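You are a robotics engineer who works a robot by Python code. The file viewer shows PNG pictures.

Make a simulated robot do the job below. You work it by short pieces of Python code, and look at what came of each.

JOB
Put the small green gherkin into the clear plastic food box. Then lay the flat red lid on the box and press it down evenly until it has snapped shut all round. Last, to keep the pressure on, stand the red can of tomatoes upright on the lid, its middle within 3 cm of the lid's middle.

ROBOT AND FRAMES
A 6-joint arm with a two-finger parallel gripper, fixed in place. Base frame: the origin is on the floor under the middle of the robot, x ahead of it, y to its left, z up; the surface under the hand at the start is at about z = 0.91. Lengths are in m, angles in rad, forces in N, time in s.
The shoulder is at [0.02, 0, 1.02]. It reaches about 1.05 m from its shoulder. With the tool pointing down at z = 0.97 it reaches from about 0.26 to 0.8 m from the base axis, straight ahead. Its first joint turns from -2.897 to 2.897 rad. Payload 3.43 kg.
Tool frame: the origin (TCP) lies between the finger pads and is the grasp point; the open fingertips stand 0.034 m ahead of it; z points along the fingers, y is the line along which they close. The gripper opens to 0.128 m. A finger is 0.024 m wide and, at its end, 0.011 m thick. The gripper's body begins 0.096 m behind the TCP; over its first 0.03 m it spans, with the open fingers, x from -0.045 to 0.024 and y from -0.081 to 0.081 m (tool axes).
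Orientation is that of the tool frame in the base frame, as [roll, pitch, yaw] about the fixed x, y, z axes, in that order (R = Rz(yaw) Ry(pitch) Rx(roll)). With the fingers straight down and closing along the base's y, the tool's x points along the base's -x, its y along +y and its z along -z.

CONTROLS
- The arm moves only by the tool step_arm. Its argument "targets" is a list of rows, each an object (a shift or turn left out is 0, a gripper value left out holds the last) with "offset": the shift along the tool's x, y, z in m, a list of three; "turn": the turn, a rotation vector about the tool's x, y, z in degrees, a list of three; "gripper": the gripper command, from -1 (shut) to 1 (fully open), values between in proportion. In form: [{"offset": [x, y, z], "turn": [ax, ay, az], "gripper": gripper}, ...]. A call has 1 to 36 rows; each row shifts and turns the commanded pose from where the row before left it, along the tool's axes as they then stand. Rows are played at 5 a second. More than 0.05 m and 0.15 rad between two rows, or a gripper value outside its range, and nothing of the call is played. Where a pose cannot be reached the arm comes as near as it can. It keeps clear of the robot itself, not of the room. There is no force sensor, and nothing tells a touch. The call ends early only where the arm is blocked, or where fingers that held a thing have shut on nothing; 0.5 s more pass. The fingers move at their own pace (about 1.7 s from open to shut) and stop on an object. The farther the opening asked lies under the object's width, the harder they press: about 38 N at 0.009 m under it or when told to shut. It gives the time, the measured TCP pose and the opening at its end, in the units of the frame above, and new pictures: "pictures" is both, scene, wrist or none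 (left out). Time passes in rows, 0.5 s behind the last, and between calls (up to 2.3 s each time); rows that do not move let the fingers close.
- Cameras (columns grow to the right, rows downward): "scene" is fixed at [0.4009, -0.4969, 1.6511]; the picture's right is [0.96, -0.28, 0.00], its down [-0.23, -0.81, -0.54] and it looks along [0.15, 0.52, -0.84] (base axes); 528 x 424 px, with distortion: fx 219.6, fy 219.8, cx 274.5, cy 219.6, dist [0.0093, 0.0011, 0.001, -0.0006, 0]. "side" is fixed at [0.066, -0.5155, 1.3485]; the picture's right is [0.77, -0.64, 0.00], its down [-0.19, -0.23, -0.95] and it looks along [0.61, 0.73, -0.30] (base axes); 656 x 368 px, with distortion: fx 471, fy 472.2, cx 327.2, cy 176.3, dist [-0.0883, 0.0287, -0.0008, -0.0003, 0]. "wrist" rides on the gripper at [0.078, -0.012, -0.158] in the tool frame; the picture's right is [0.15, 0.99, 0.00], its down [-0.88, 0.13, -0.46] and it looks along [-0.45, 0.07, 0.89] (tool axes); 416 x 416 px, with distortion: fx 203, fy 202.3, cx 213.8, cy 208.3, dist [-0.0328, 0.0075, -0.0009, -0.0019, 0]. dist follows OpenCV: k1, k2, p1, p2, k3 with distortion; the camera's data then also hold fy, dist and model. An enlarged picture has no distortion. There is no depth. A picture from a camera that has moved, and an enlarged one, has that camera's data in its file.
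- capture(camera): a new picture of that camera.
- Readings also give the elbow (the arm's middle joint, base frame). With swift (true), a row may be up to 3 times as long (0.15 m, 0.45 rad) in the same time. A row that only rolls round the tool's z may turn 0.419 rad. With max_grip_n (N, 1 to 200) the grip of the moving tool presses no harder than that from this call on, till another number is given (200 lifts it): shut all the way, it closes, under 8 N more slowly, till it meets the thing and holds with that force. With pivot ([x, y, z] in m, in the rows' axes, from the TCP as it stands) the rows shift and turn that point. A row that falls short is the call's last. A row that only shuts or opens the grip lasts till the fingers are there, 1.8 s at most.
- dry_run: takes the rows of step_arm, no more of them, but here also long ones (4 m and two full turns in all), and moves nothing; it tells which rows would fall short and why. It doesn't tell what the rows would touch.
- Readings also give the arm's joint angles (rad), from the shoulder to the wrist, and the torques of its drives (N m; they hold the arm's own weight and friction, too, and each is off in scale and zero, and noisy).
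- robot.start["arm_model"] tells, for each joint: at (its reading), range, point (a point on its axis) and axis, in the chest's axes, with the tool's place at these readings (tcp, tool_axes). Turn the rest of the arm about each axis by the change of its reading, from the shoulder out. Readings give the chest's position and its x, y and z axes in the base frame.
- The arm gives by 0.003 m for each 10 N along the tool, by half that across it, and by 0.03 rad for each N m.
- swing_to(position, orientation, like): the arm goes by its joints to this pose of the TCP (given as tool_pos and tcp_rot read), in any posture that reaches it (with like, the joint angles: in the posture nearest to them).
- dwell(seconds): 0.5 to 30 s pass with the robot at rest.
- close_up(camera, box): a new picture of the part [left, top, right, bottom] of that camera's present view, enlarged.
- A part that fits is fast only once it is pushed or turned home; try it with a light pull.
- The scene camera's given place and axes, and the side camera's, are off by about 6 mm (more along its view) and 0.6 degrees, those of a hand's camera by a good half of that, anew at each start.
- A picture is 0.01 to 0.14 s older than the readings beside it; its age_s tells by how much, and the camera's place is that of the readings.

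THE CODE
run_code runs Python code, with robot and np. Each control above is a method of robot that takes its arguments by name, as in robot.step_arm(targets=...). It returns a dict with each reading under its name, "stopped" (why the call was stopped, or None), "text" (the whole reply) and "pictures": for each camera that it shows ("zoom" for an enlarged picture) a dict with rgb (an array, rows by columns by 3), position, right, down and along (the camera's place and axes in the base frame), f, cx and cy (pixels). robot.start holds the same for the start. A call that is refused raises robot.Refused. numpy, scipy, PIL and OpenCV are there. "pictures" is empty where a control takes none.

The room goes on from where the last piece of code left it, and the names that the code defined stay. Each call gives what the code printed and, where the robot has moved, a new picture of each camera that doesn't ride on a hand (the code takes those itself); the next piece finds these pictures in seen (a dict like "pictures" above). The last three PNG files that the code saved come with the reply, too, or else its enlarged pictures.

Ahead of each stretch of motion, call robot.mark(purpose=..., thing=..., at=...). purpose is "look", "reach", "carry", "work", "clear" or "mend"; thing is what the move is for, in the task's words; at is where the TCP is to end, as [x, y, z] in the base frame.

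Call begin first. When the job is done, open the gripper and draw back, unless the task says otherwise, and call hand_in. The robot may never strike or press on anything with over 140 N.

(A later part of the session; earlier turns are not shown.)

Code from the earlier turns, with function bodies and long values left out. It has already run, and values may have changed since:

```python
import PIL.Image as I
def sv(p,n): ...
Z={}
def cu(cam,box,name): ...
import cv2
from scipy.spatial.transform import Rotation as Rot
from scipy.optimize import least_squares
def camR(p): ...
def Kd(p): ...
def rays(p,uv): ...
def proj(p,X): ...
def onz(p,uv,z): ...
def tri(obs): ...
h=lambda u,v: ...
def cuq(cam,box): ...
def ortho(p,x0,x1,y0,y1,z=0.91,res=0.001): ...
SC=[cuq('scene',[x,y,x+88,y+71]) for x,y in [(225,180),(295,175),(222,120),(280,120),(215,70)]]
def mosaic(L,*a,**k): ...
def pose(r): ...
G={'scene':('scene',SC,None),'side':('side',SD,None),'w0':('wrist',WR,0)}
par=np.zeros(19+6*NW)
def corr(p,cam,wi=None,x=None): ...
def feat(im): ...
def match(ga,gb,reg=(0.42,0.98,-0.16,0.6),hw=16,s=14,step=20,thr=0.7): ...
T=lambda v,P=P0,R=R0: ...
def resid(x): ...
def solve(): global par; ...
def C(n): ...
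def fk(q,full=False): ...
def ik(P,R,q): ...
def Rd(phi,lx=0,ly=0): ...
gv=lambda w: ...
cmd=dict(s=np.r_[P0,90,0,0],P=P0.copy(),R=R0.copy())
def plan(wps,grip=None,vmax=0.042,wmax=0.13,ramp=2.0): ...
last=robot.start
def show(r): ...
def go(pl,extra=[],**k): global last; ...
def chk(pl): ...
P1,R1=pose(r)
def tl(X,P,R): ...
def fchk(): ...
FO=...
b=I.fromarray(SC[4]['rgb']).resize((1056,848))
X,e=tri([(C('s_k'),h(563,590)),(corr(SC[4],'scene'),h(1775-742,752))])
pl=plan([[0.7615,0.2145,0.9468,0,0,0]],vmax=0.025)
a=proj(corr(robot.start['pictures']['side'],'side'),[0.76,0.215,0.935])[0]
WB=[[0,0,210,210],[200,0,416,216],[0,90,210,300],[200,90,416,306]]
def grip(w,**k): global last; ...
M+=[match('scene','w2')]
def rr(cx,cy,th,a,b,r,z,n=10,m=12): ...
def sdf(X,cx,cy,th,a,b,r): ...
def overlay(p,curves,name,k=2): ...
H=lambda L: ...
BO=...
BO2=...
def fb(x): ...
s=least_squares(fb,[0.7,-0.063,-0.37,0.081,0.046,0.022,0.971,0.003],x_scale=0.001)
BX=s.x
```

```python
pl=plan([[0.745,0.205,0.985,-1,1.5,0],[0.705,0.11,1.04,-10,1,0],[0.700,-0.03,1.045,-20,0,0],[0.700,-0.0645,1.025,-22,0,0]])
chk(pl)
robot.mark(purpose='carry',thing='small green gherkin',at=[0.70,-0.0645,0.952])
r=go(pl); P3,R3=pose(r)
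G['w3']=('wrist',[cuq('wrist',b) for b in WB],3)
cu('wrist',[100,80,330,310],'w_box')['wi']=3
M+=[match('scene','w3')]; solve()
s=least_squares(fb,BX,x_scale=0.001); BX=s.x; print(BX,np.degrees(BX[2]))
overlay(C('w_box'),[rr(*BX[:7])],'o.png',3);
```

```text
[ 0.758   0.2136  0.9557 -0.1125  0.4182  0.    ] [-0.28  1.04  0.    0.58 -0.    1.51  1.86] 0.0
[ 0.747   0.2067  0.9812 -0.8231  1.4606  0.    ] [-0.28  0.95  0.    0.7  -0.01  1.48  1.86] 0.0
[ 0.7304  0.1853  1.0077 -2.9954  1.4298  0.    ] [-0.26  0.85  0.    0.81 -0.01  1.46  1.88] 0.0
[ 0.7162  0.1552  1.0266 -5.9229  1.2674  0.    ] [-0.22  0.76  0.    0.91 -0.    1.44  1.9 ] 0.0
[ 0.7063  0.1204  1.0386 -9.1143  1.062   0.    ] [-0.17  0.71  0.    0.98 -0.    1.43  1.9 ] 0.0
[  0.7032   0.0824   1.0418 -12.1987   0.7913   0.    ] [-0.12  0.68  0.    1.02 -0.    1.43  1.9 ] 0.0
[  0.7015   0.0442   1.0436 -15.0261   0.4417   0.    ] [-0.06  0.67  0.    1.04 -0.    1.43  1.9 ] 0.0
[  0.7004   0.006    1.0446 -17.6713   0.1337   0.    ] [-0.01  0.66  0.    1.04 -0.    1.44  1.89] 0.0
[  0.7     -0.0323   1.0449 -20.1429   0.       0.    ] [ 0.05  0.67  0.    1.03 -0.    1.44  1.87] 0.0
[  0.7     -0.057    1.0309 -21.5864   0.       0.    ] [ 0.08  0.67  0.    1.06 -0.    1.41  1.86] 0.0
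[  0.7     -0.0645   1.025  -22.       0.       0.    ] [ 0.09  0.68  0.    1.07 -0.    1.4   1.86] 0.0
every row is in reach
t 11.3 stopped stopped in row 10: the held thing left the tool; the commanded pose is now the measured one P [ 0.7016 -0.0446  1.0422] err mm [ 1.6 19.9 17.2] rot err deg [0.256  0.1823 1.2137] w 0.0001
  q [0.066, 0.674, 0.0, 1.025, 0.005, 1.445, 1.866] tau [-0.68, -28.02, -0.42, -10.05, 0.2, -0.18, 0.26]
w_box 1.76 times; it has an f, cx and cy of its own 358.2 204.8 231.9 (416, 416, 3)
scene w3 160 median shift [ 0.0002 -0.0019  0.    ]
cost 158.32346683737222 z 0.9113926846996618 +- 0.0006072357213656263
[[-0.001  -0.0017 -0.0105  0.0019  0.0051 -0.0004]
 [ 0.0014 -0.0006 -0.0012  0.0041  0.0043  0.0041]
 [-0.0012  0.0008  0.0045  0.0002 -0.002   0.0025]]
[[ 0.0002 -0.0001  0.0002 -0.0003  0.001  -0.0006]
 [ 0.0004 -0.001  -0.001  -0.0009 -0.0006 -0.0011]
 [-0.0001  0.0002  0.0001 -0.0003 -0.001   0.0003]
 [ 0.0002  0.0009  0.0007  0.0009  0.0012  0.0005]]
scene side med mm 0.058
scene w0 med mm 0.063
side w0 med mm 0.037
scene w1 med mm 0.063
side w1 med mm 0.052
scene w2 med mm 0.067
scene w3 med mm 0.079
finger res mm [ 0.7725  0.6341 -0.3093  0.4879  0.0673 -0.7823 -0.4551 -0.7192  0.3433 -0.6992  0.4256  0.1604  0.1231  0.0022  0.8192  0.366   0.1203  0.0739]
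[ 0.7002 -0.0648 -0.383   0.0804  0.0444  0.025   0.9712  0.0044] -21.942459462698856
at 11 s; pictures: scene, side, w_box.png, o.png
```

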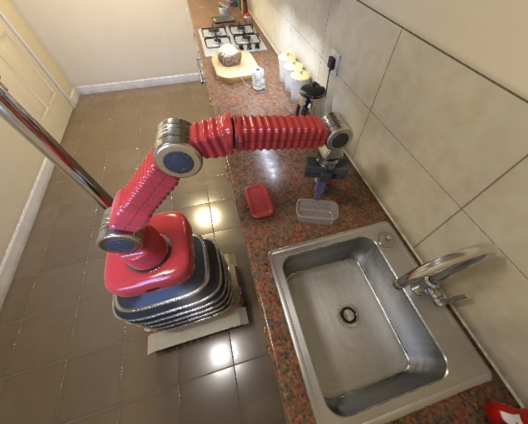

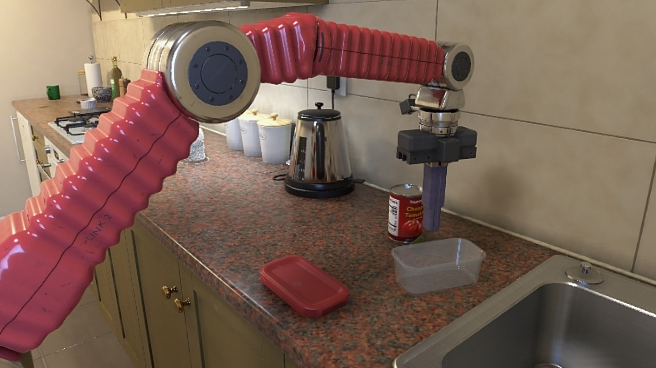

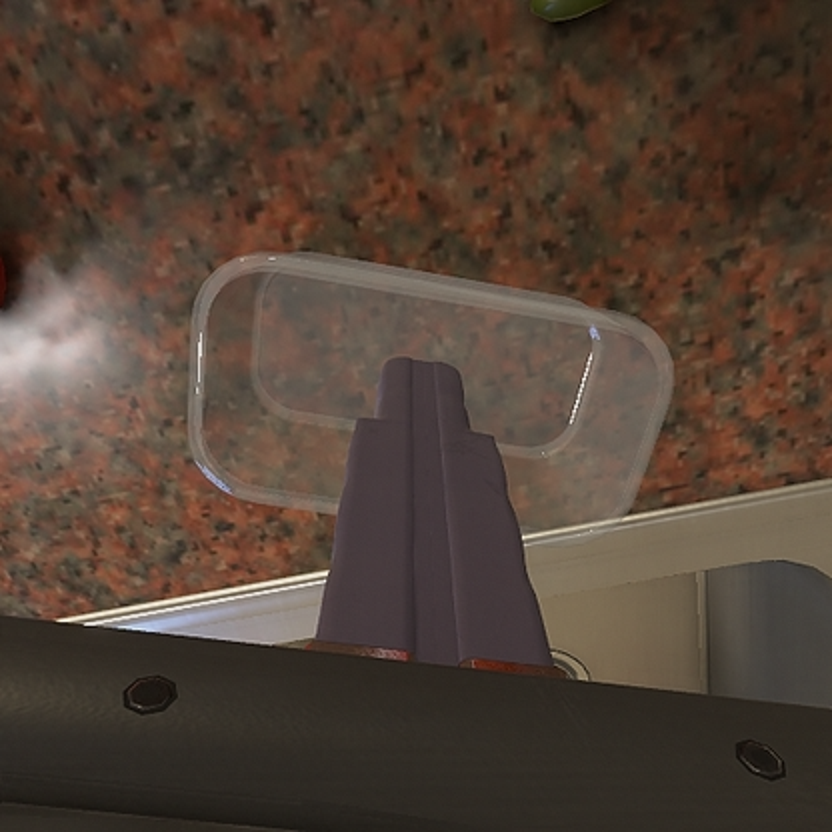

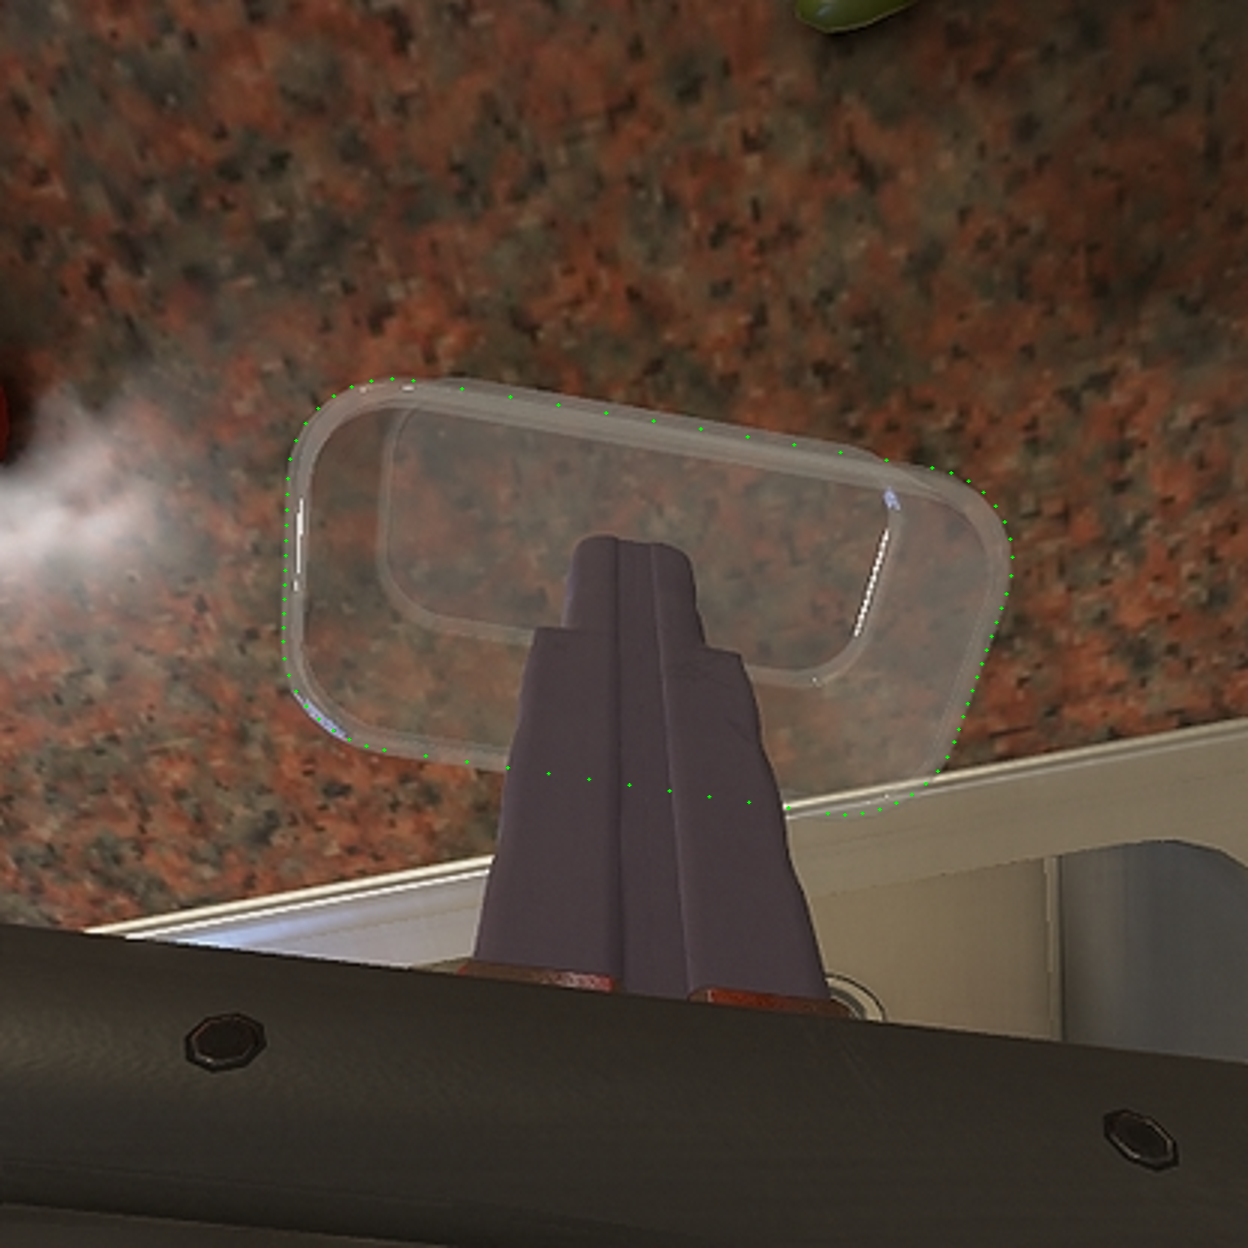

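```python
def sync(r):
    P,R=pose(r)
    s=least_squares(lambda x:Rot.from_matrix(Rd(*x)@R.T).as_rotvec(),cmd['s'][3:]).x
    cmd.update(s=np.r_[P,s],P=P.copy(),R=R.copy()); print(cmd['s'])
sync(r)
cu('wrist',[200,0,360,160],'w_g')['wi']=3
cu('scene',[288,158,354,211],'c_g')
cu('side',[350,195,470,267],'s_g')
```

```text
[  0.7016  -0.0446   1.0422 -20.7863  -0.185    0.2541]
w_g 2.48 times; it has an f, cx and cy of its own 503.5 36.3 536.4 (416, 416, 3)
c_g 8.01 times; it has an f, cx and cy of its own 1758.3 -108.5 493.1 (425, 528, 3)
s_g 5.12 times; it has an f, cx and cy of its own 2410.2 -100.2 -95.6 (373, 656, 3)
at 11 s; pictures: w_g.png, c_g.png, s_g.png
```

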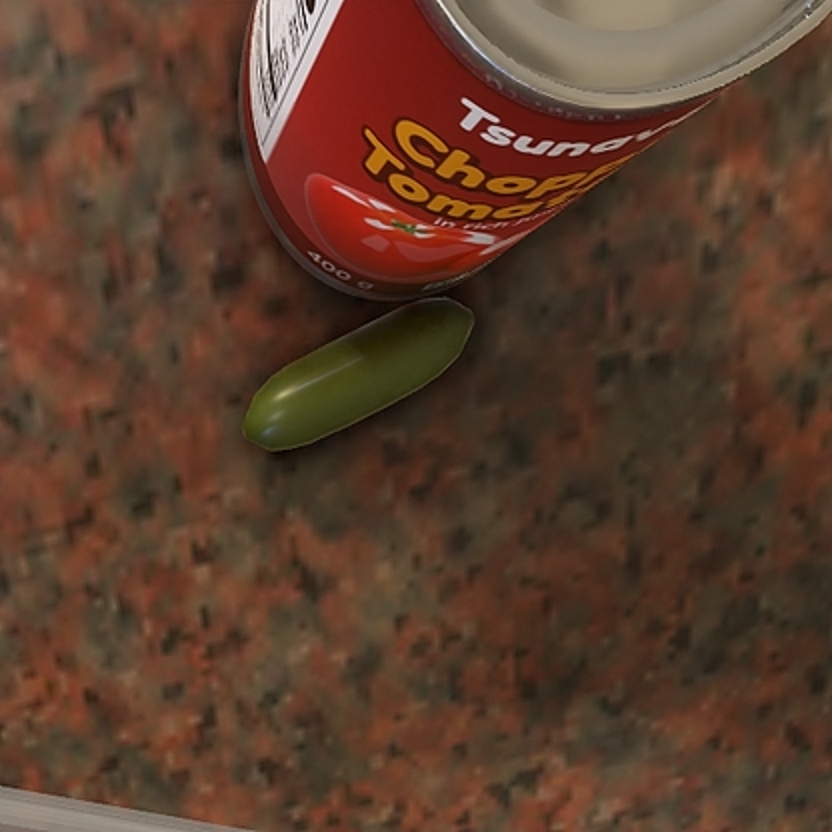

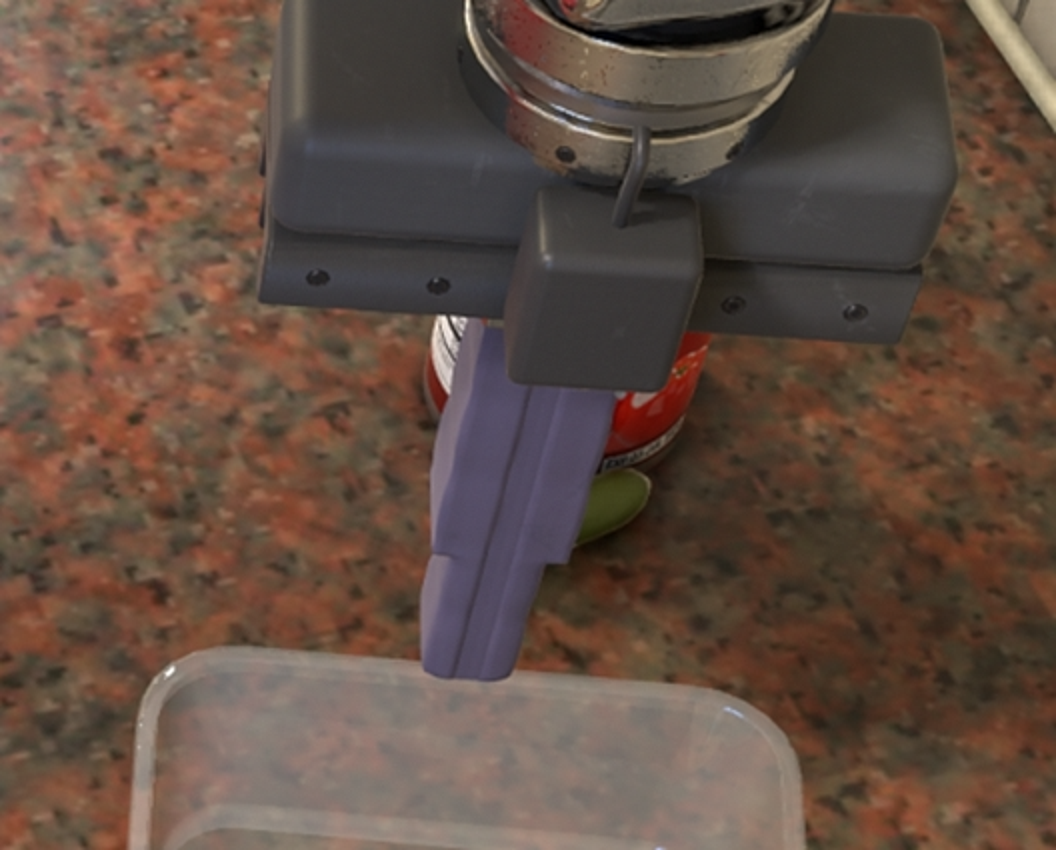

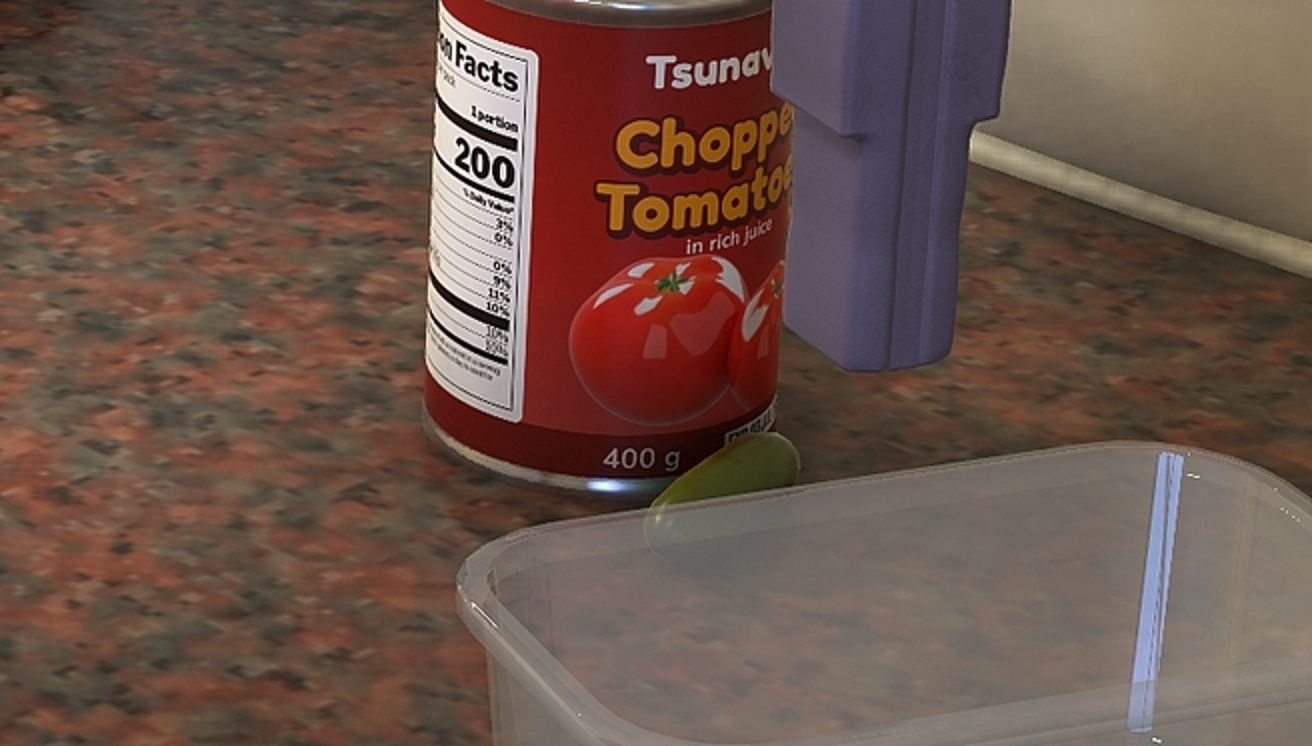

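```python
print(tri([(C('w_g'),h(471,313)),(C('c_g'),h(648,481)),(C('s_g'),h(790,452))]))
print(tri([(C('w_g'),h(247,436)),(C('s_g'),h(654,532))]))
can,e=tri([(C('c_can'),h(633,265)),(C('s_can'),h(779,123))]); print('can',can,e)
X=onz(C('c_can'),H([(489,250),(778,280),(615,163),(660,369)]),can[2]); print(np.linalg.norm(X-can,axis=1))
E=onz(C('w_g'),H([(245,436),(473,313)]),0.9198); gc=E.mean(0); u=(E[1]-E[0]); print(E,gc,np.linalg.norm(u),np.degrees(np.arctan2(u[1],u[0]))); u/=np.linalg.norm(u); v=np.array([-u[1],u[0],0])
print('can in gherkin frame',(can-gc)@u,(can-gc)@v)
rg=(0.73,0.87,0.0,0.14); res=0.00015
im=ortho(C('w_g'),*rg,z=0.9198,res=res)[0].copy()
px=lambda X:(int((X[0]-rg[0])/res),int((rg[3]-X[1])/res))
cv2.circle(im,px(can),int(0.0355/res),(0,255,255),1)
I.fromarray(im).save('o.png')
cu('wrist',[235,40,305,110],'w_g2')['wi']=3
cu('side',[405,150,465,245],'s_fin')
```

```text
(array([0.8141, 0.0582, 0.9186]), [0.0007, 0.0001, 0.0008])
(array([0.7599, 0.0468, 0.9214]), [0.0009, 0.0009])
can [0.8061 0.1024 1.0199] [0.0002, 0.0002]
[0.0372 0.0375 0.0386 0.038 ]
[[0.7603 0.0463 0.9198]
 [0.8135 0.0585 0.9198]] [0.7869 0.0524 0.9198] 0.054568014441127445 12.85291882795261
can in gherkin frame 0.029811199954357107 0.04451530538769299
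w_g2 5.65 times; it has an f, cx and cy of its own 1147.8 -118.2 977.7 (416, 416, 3)
s_fin 3.90 times; it has an f, cx and cy of its own 1836.8 -95.6 103.0 (373, 656, 3)
at 11 s; pictures: o.png, w_g2.png, s_fin.png
```

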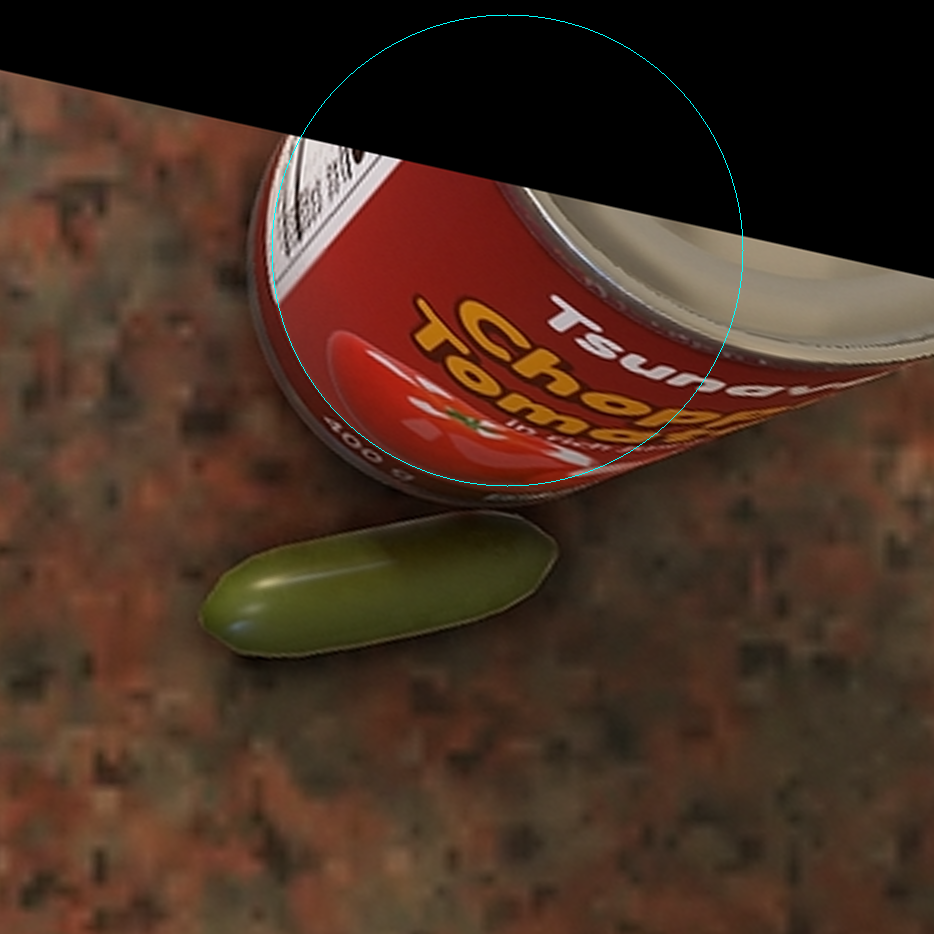

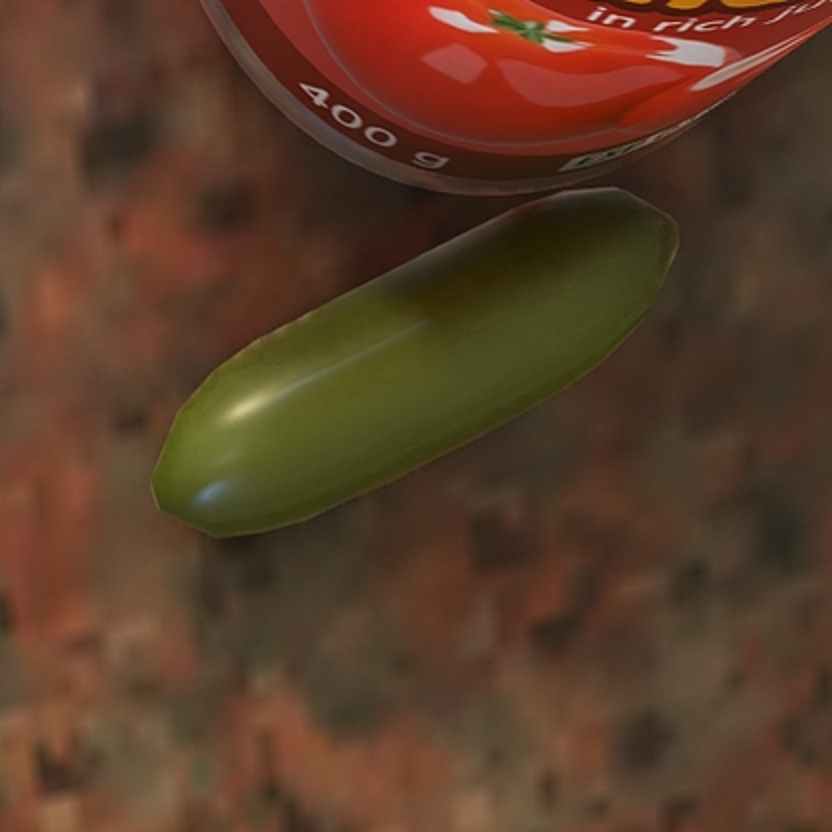

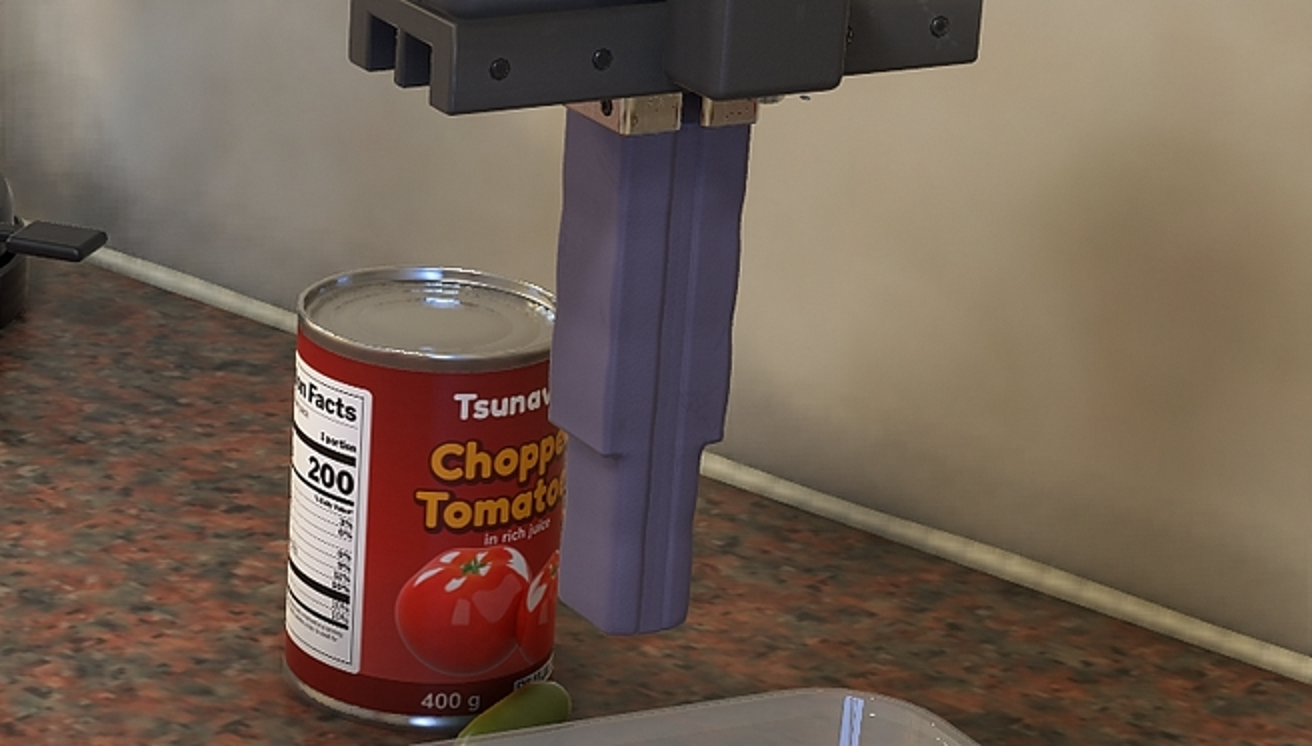

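```python
pl=plan([[0.755,0.004,1.028,-38,7,0],[0.783,0.034,0.985,-47,4,0],[0.7903,0.0403,0.9455,-47,0,0]],grip=0.066,vmax=0.028)
chk(pl)
robot.mark(purpose='mend',thing='small green gherkin',at=[0.7903,0.0403,0.9455])
r=go(pl)
SIDE=robot.start['pictures']['side']; SCENE=robot.start['pictures']['scene']
def look(X,n='t',ws=55,wc=33):
    a=proj(corr(SIDE,'side'),X)[0]; cu('side',[a[0]-ws,a[1]-ws*.56,a[0]+ws,a[1]+ws*.56],'s_'+n)
    a=proj(corr(SCENE,'scene'),X)[0]; cu('scene',[a[0]-wc,a[1]-wc*.8,a[0]+wc,a[1]+wc*.8],'c_'+n)
look([0.79,0.045,0.94])
```

```text
[  0.706   -0.0408   1.0421 -22.2099   0.7145   0.2267] [0.06 0.68 0.   1.02 0.   1.43 1.9 ] 0.0
[  0.7196  -0.029    1.0406 -26.5768   3.2528   0.1432] [0.04 0.68 0.   1.02 0.   1.39 1.99] 0.0
[  0.7379  -0.0124   1.0357 -32.5      5.9247   0.0443] [0.02 0.71 0.   0.99 0.   1.34 2.12] 0.0
[  0.7553   0.0043   1.0279 -38.0821   6.9997   0.    ] [-0.01  0.75  0.    0.93 -0.    1.33  2.24] 0.0
[  0.7693   0.0193   1.0135 -43.1248   6.2259   0.    ] [-0.03  0.82  0.    0.85 -0.    1.37  2.35] 0.0
[  0.7799   0.0309   0.9937 -46.568    4.7048   0.    ] [-0.04  0.9   0.    0.75 -0.    1.41  2.43] 0.0
[  0.7868   0.0375   0.9703 -47.       2.6495   0.    ] [-0.05  0.98  0.    0.66 -0.    1.46  2.44] 0.0
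[  0.7898   0.0401   0.9518 -47.       0.6903   0.    ] [-0.05  1.05  0.    0.58 -0.    1.5   2.44] 0.0
[  0.7903   0.0403   0.9455 -47.      -0.       0.    ] [-0.05  1.07  0.    0.55 -0.    1.52  2.44] 0.0
every row is in reach
t 13.5 stopped None P [0.7911 0.0416 0.9462] err mm [0.8 1.3 0.7] rot err deg [ 0.223  -0.1054 -0.028 ] w 0.0656
  q [-0.052, 1.059, 0.0, 0.565, 0.002, 1.513, 2.443] tau [-0.22, -33.32, -0.36, -9.93, 0.16, -0.2, 0.14]
s_t 5.87 times; it has an f, cx and cy of its own 2764.1 -229.9 -159.0 (373, 656, 3)
c_t 8.01 times; it has an f, cx and cy of its own 1758.3 -145.1 464.4 (425, 528, 3)
at 13 s; pictures: scene, side, s_t.png, c_t.png
```

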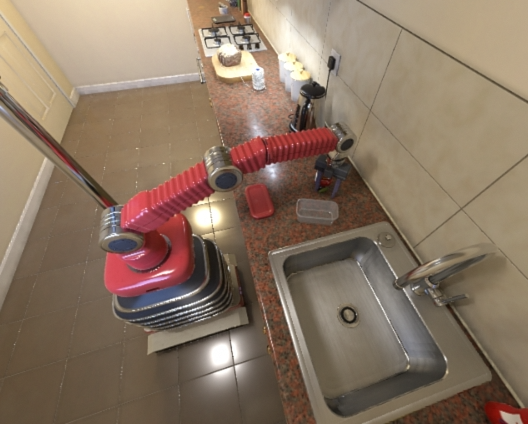

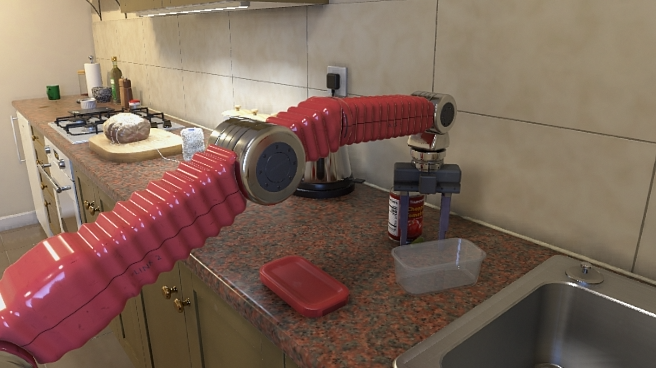

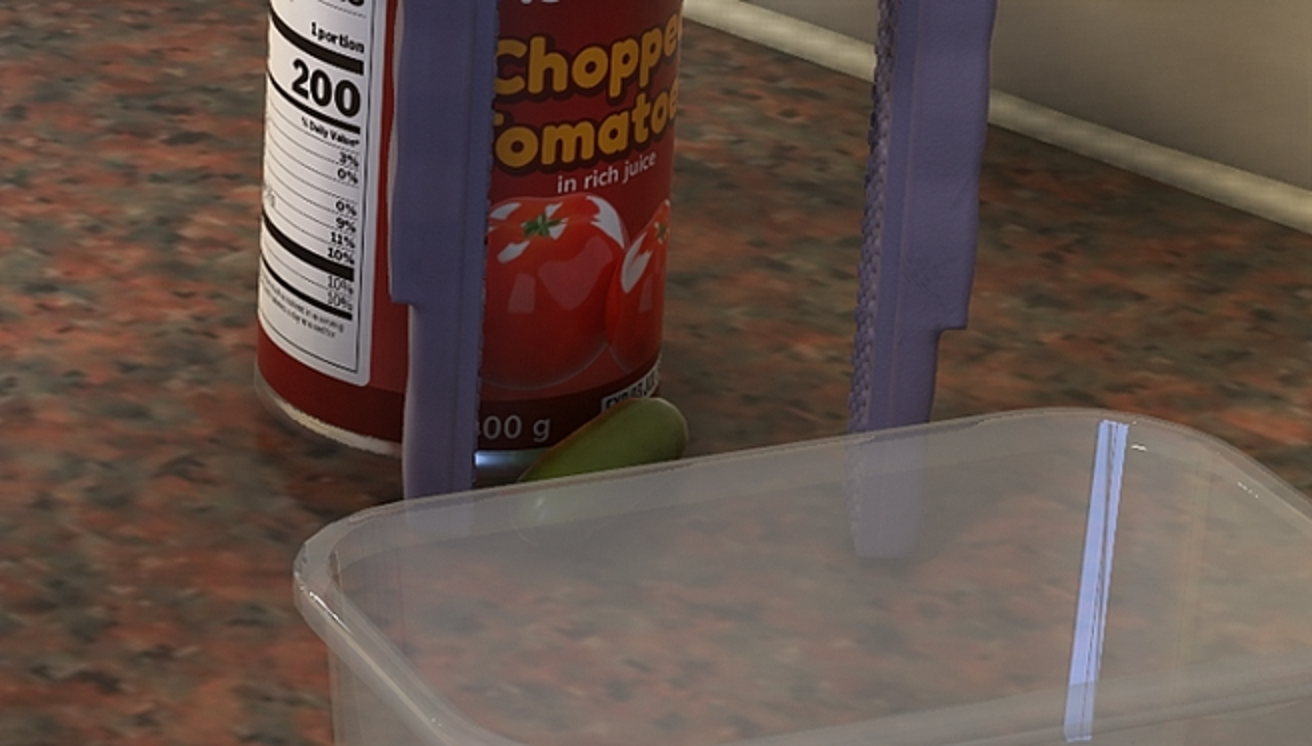

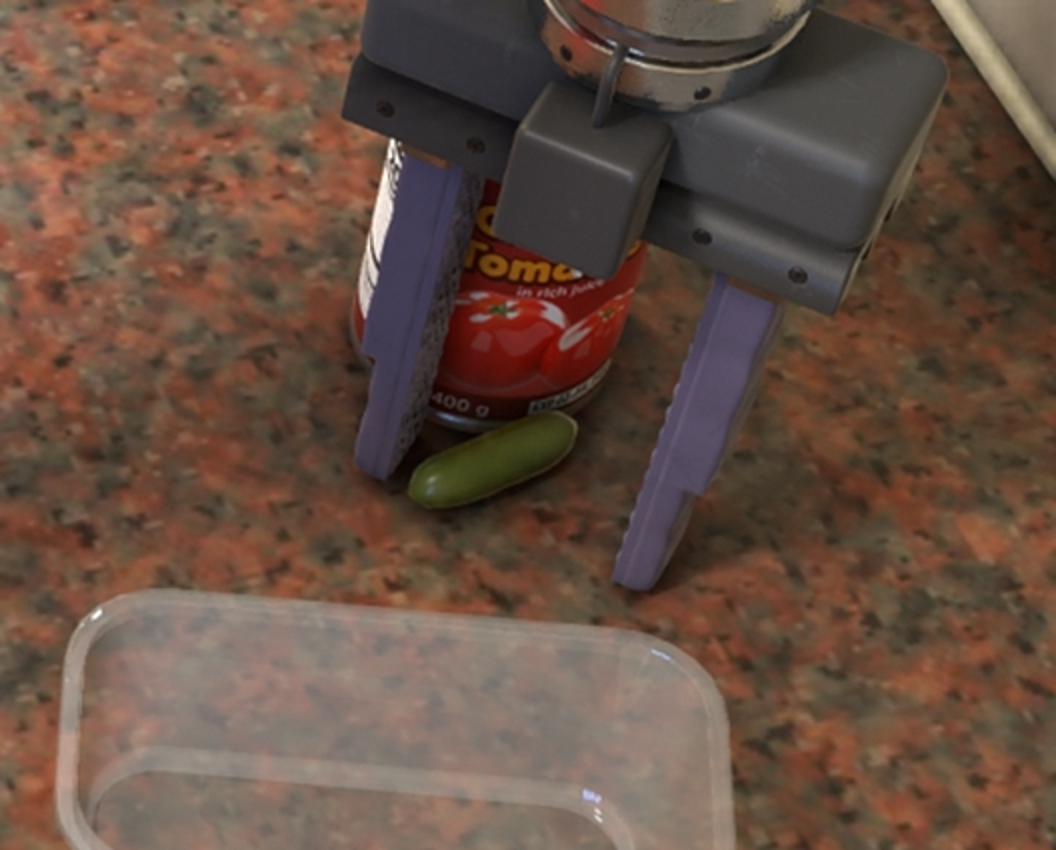

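```python
P,R=pose(last)
for a,b in [((857,558),(613,582)),((886,559),(632,588)),((440,532),(372,476))]:
    X,e=tri([(C('s_t'),h(*a)),(C('c_t'),h(*b))]); print(X,e,tl(X,P,R),X[2]-par[18])
print(fk(last['joint angles'])[0])
a=Z['s_t']['rgb'][215:300,185:490].astype(float); a=np.clip((a-np.percentile(a[40:],1))/(np.percentile(a[40:],99)-np.percentile(a[40:],1)),0,1)*255
I.fromarray(a.astype(np.uint8)).resize((305*5,85*5),I.BICUBIC).save('o.png')
cu('wrist',[100,80,330,310],'w_t');
```

```text
[0.8044 0.0083 0.9125] [0.0005, 0.0005] [-0.0131  0.0335  0.0336] 0.001085774977347076
[0.8088 0.0053 0.912 ] [0.0006, 0.0006] [-0.0119  0.0386  0.0341] 0.000598183125656071
[0.755  0.0607 0.9134] [0.0007, 0.0007] [-0.0135 -0.0386  0.0328] 0.002011120557265933
[0.79   0.0407 0.9477]
w_t 1.76 times; it has an f, cx and cy of its own 358.2 204.8 231.9 (416, 416, 3)
at 13 s; pictures: o.png, w_t.png
```

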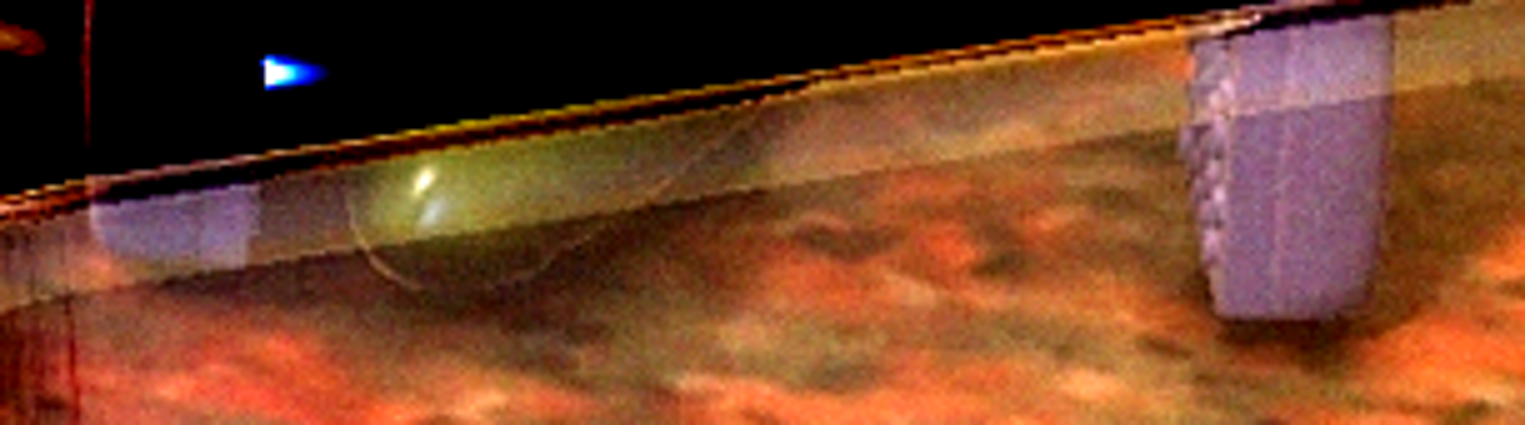

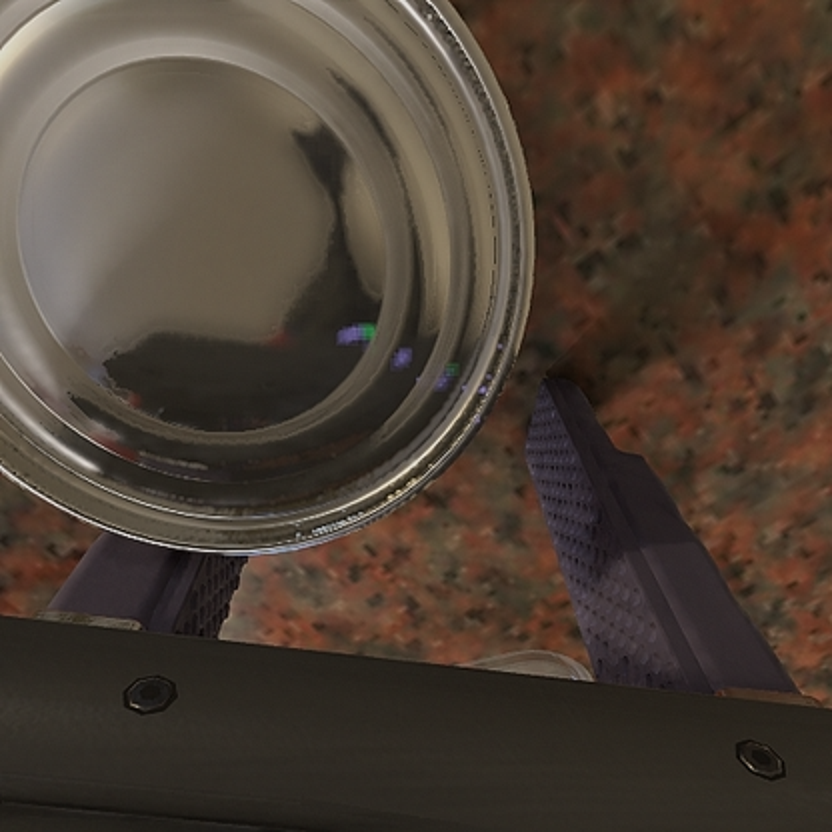

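```python
ws=np.linspace(0.066,0.018,7)[1:]
rows=[dict(offset=[0,0,0.0012/6],gripper=gv(w)) for w in ws]+[dict(gripper=-1)]
last=robot.step_arm(targets=rows,max_grip_n=4); cmd['P'][2]-=0.0012; cmd['s'][2]-=0.0012; show(last)
look([0.79,0.045,0.94])
```

```text
t 17.7 stopped None P [0.792  0.0403 0.9455] err mm [1.7 0.  1.2] rot err deg [-0.1896 -0.0984 -0.0281] w 0.016
  q [-0.052, 1.07, 0.0, 0.545, -0.002, 1.525, 2.443] tau [-1.3, -33.0, 0.01, -9.41, 0.45, 0.05, 0.18]
s_t 5.87 times; it has an f, cx and cy of its own 2764.1 -229.9 -159.0 (373, 656, 3)
c_t 8.01 times; it has an f, cx and cy of its own 1758.3 -145.1 464.4 (425, 528, 3)
at 18 s; pictures: scene, side, s_t.png, c_t.png
```

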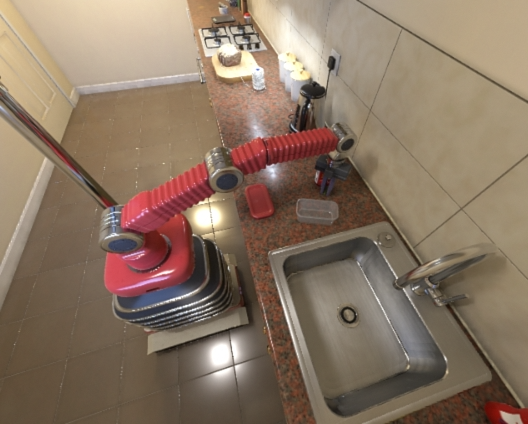

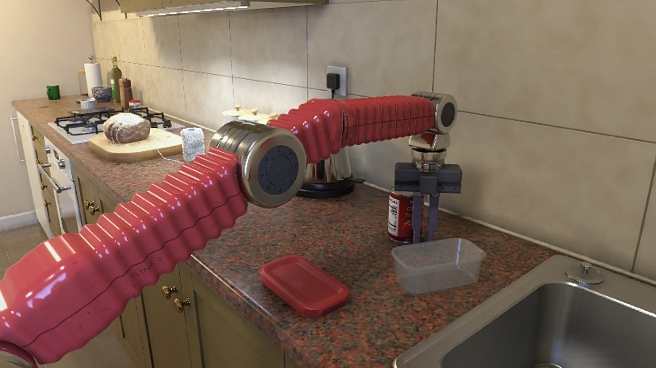

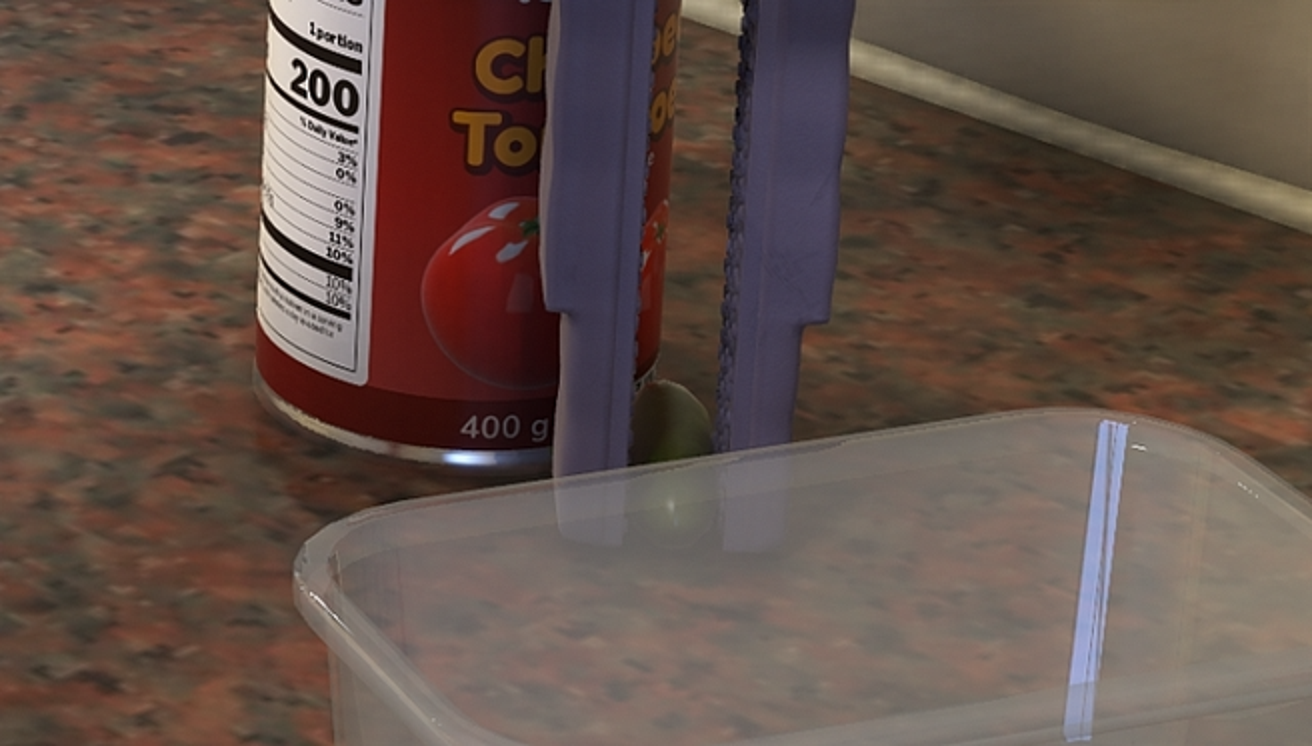

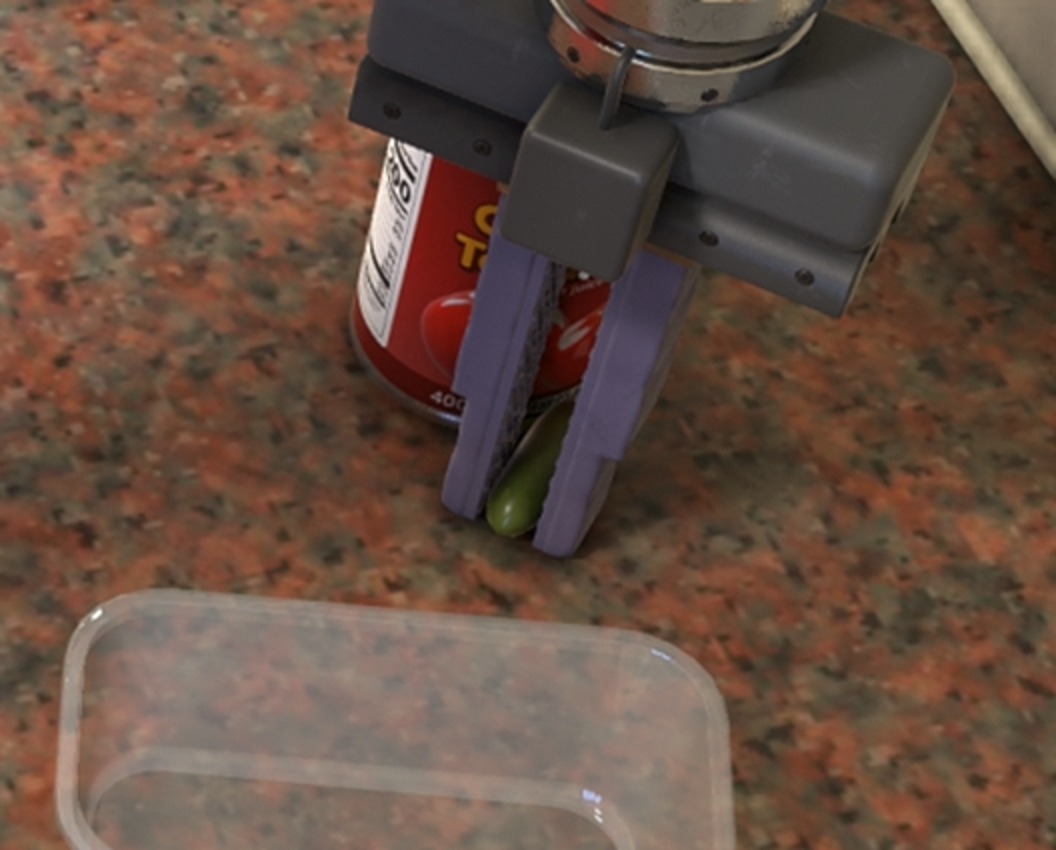

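```python
P,R=pose(last)
X,e=tri([(C('s_t'),h(674,513)),(C('c_t'),h(505,521))]); print('near tip',X,e,tl(X,P,R))
robot.mark(purpose='carry',thing='small green gherkin',at=[0.70,-0.0648,0.951])
pl=plan([[0.783,0.033,0.953,-46,0,0],[0.762,0.008,0.964,-42,0,0]],vmax=0.022)
r=go(pl); Pa,Ra=pose(r)
cu('wrist',[160,140,270,250],'w_a')
look(Pa+[0,0,-0.025],'a')
```

```text
near tip [0.7804 0.0301 0.9207] [0.0003, 0.0003] [-0.0154 -0.0005  0.0249]
t 19.0 stopped None P [0.7628 0.0077 0.9656] err mm [ 0.8 -0.3  1.6] rot err deg [ 0.0228  0.0252 -0.2153] w 0.0155
  q [-0.01, 0.908, 0.0, 0.801, 0.0, 1.431, 2.316] tau [-0.21, -31.3, -0.4, -10.48, 0.07, -0.08, 0.24]
w_a 3.74 times; it has an f, cx and cy of its own 760.2 202.8 258.2 (416, 416, 3)
s_a 5.85 times; it has an f, cx and cy of its own 2757.7 -263.5 -213.9 (373, 656, 3)
c_a 8.01 times; it has an f, cx and cy of its own 1758.3 -125.8 402.9 (425, 528, 3)
at 19 s; pictures: scene, side, w_a.png, s_a.png, c_a.png
```

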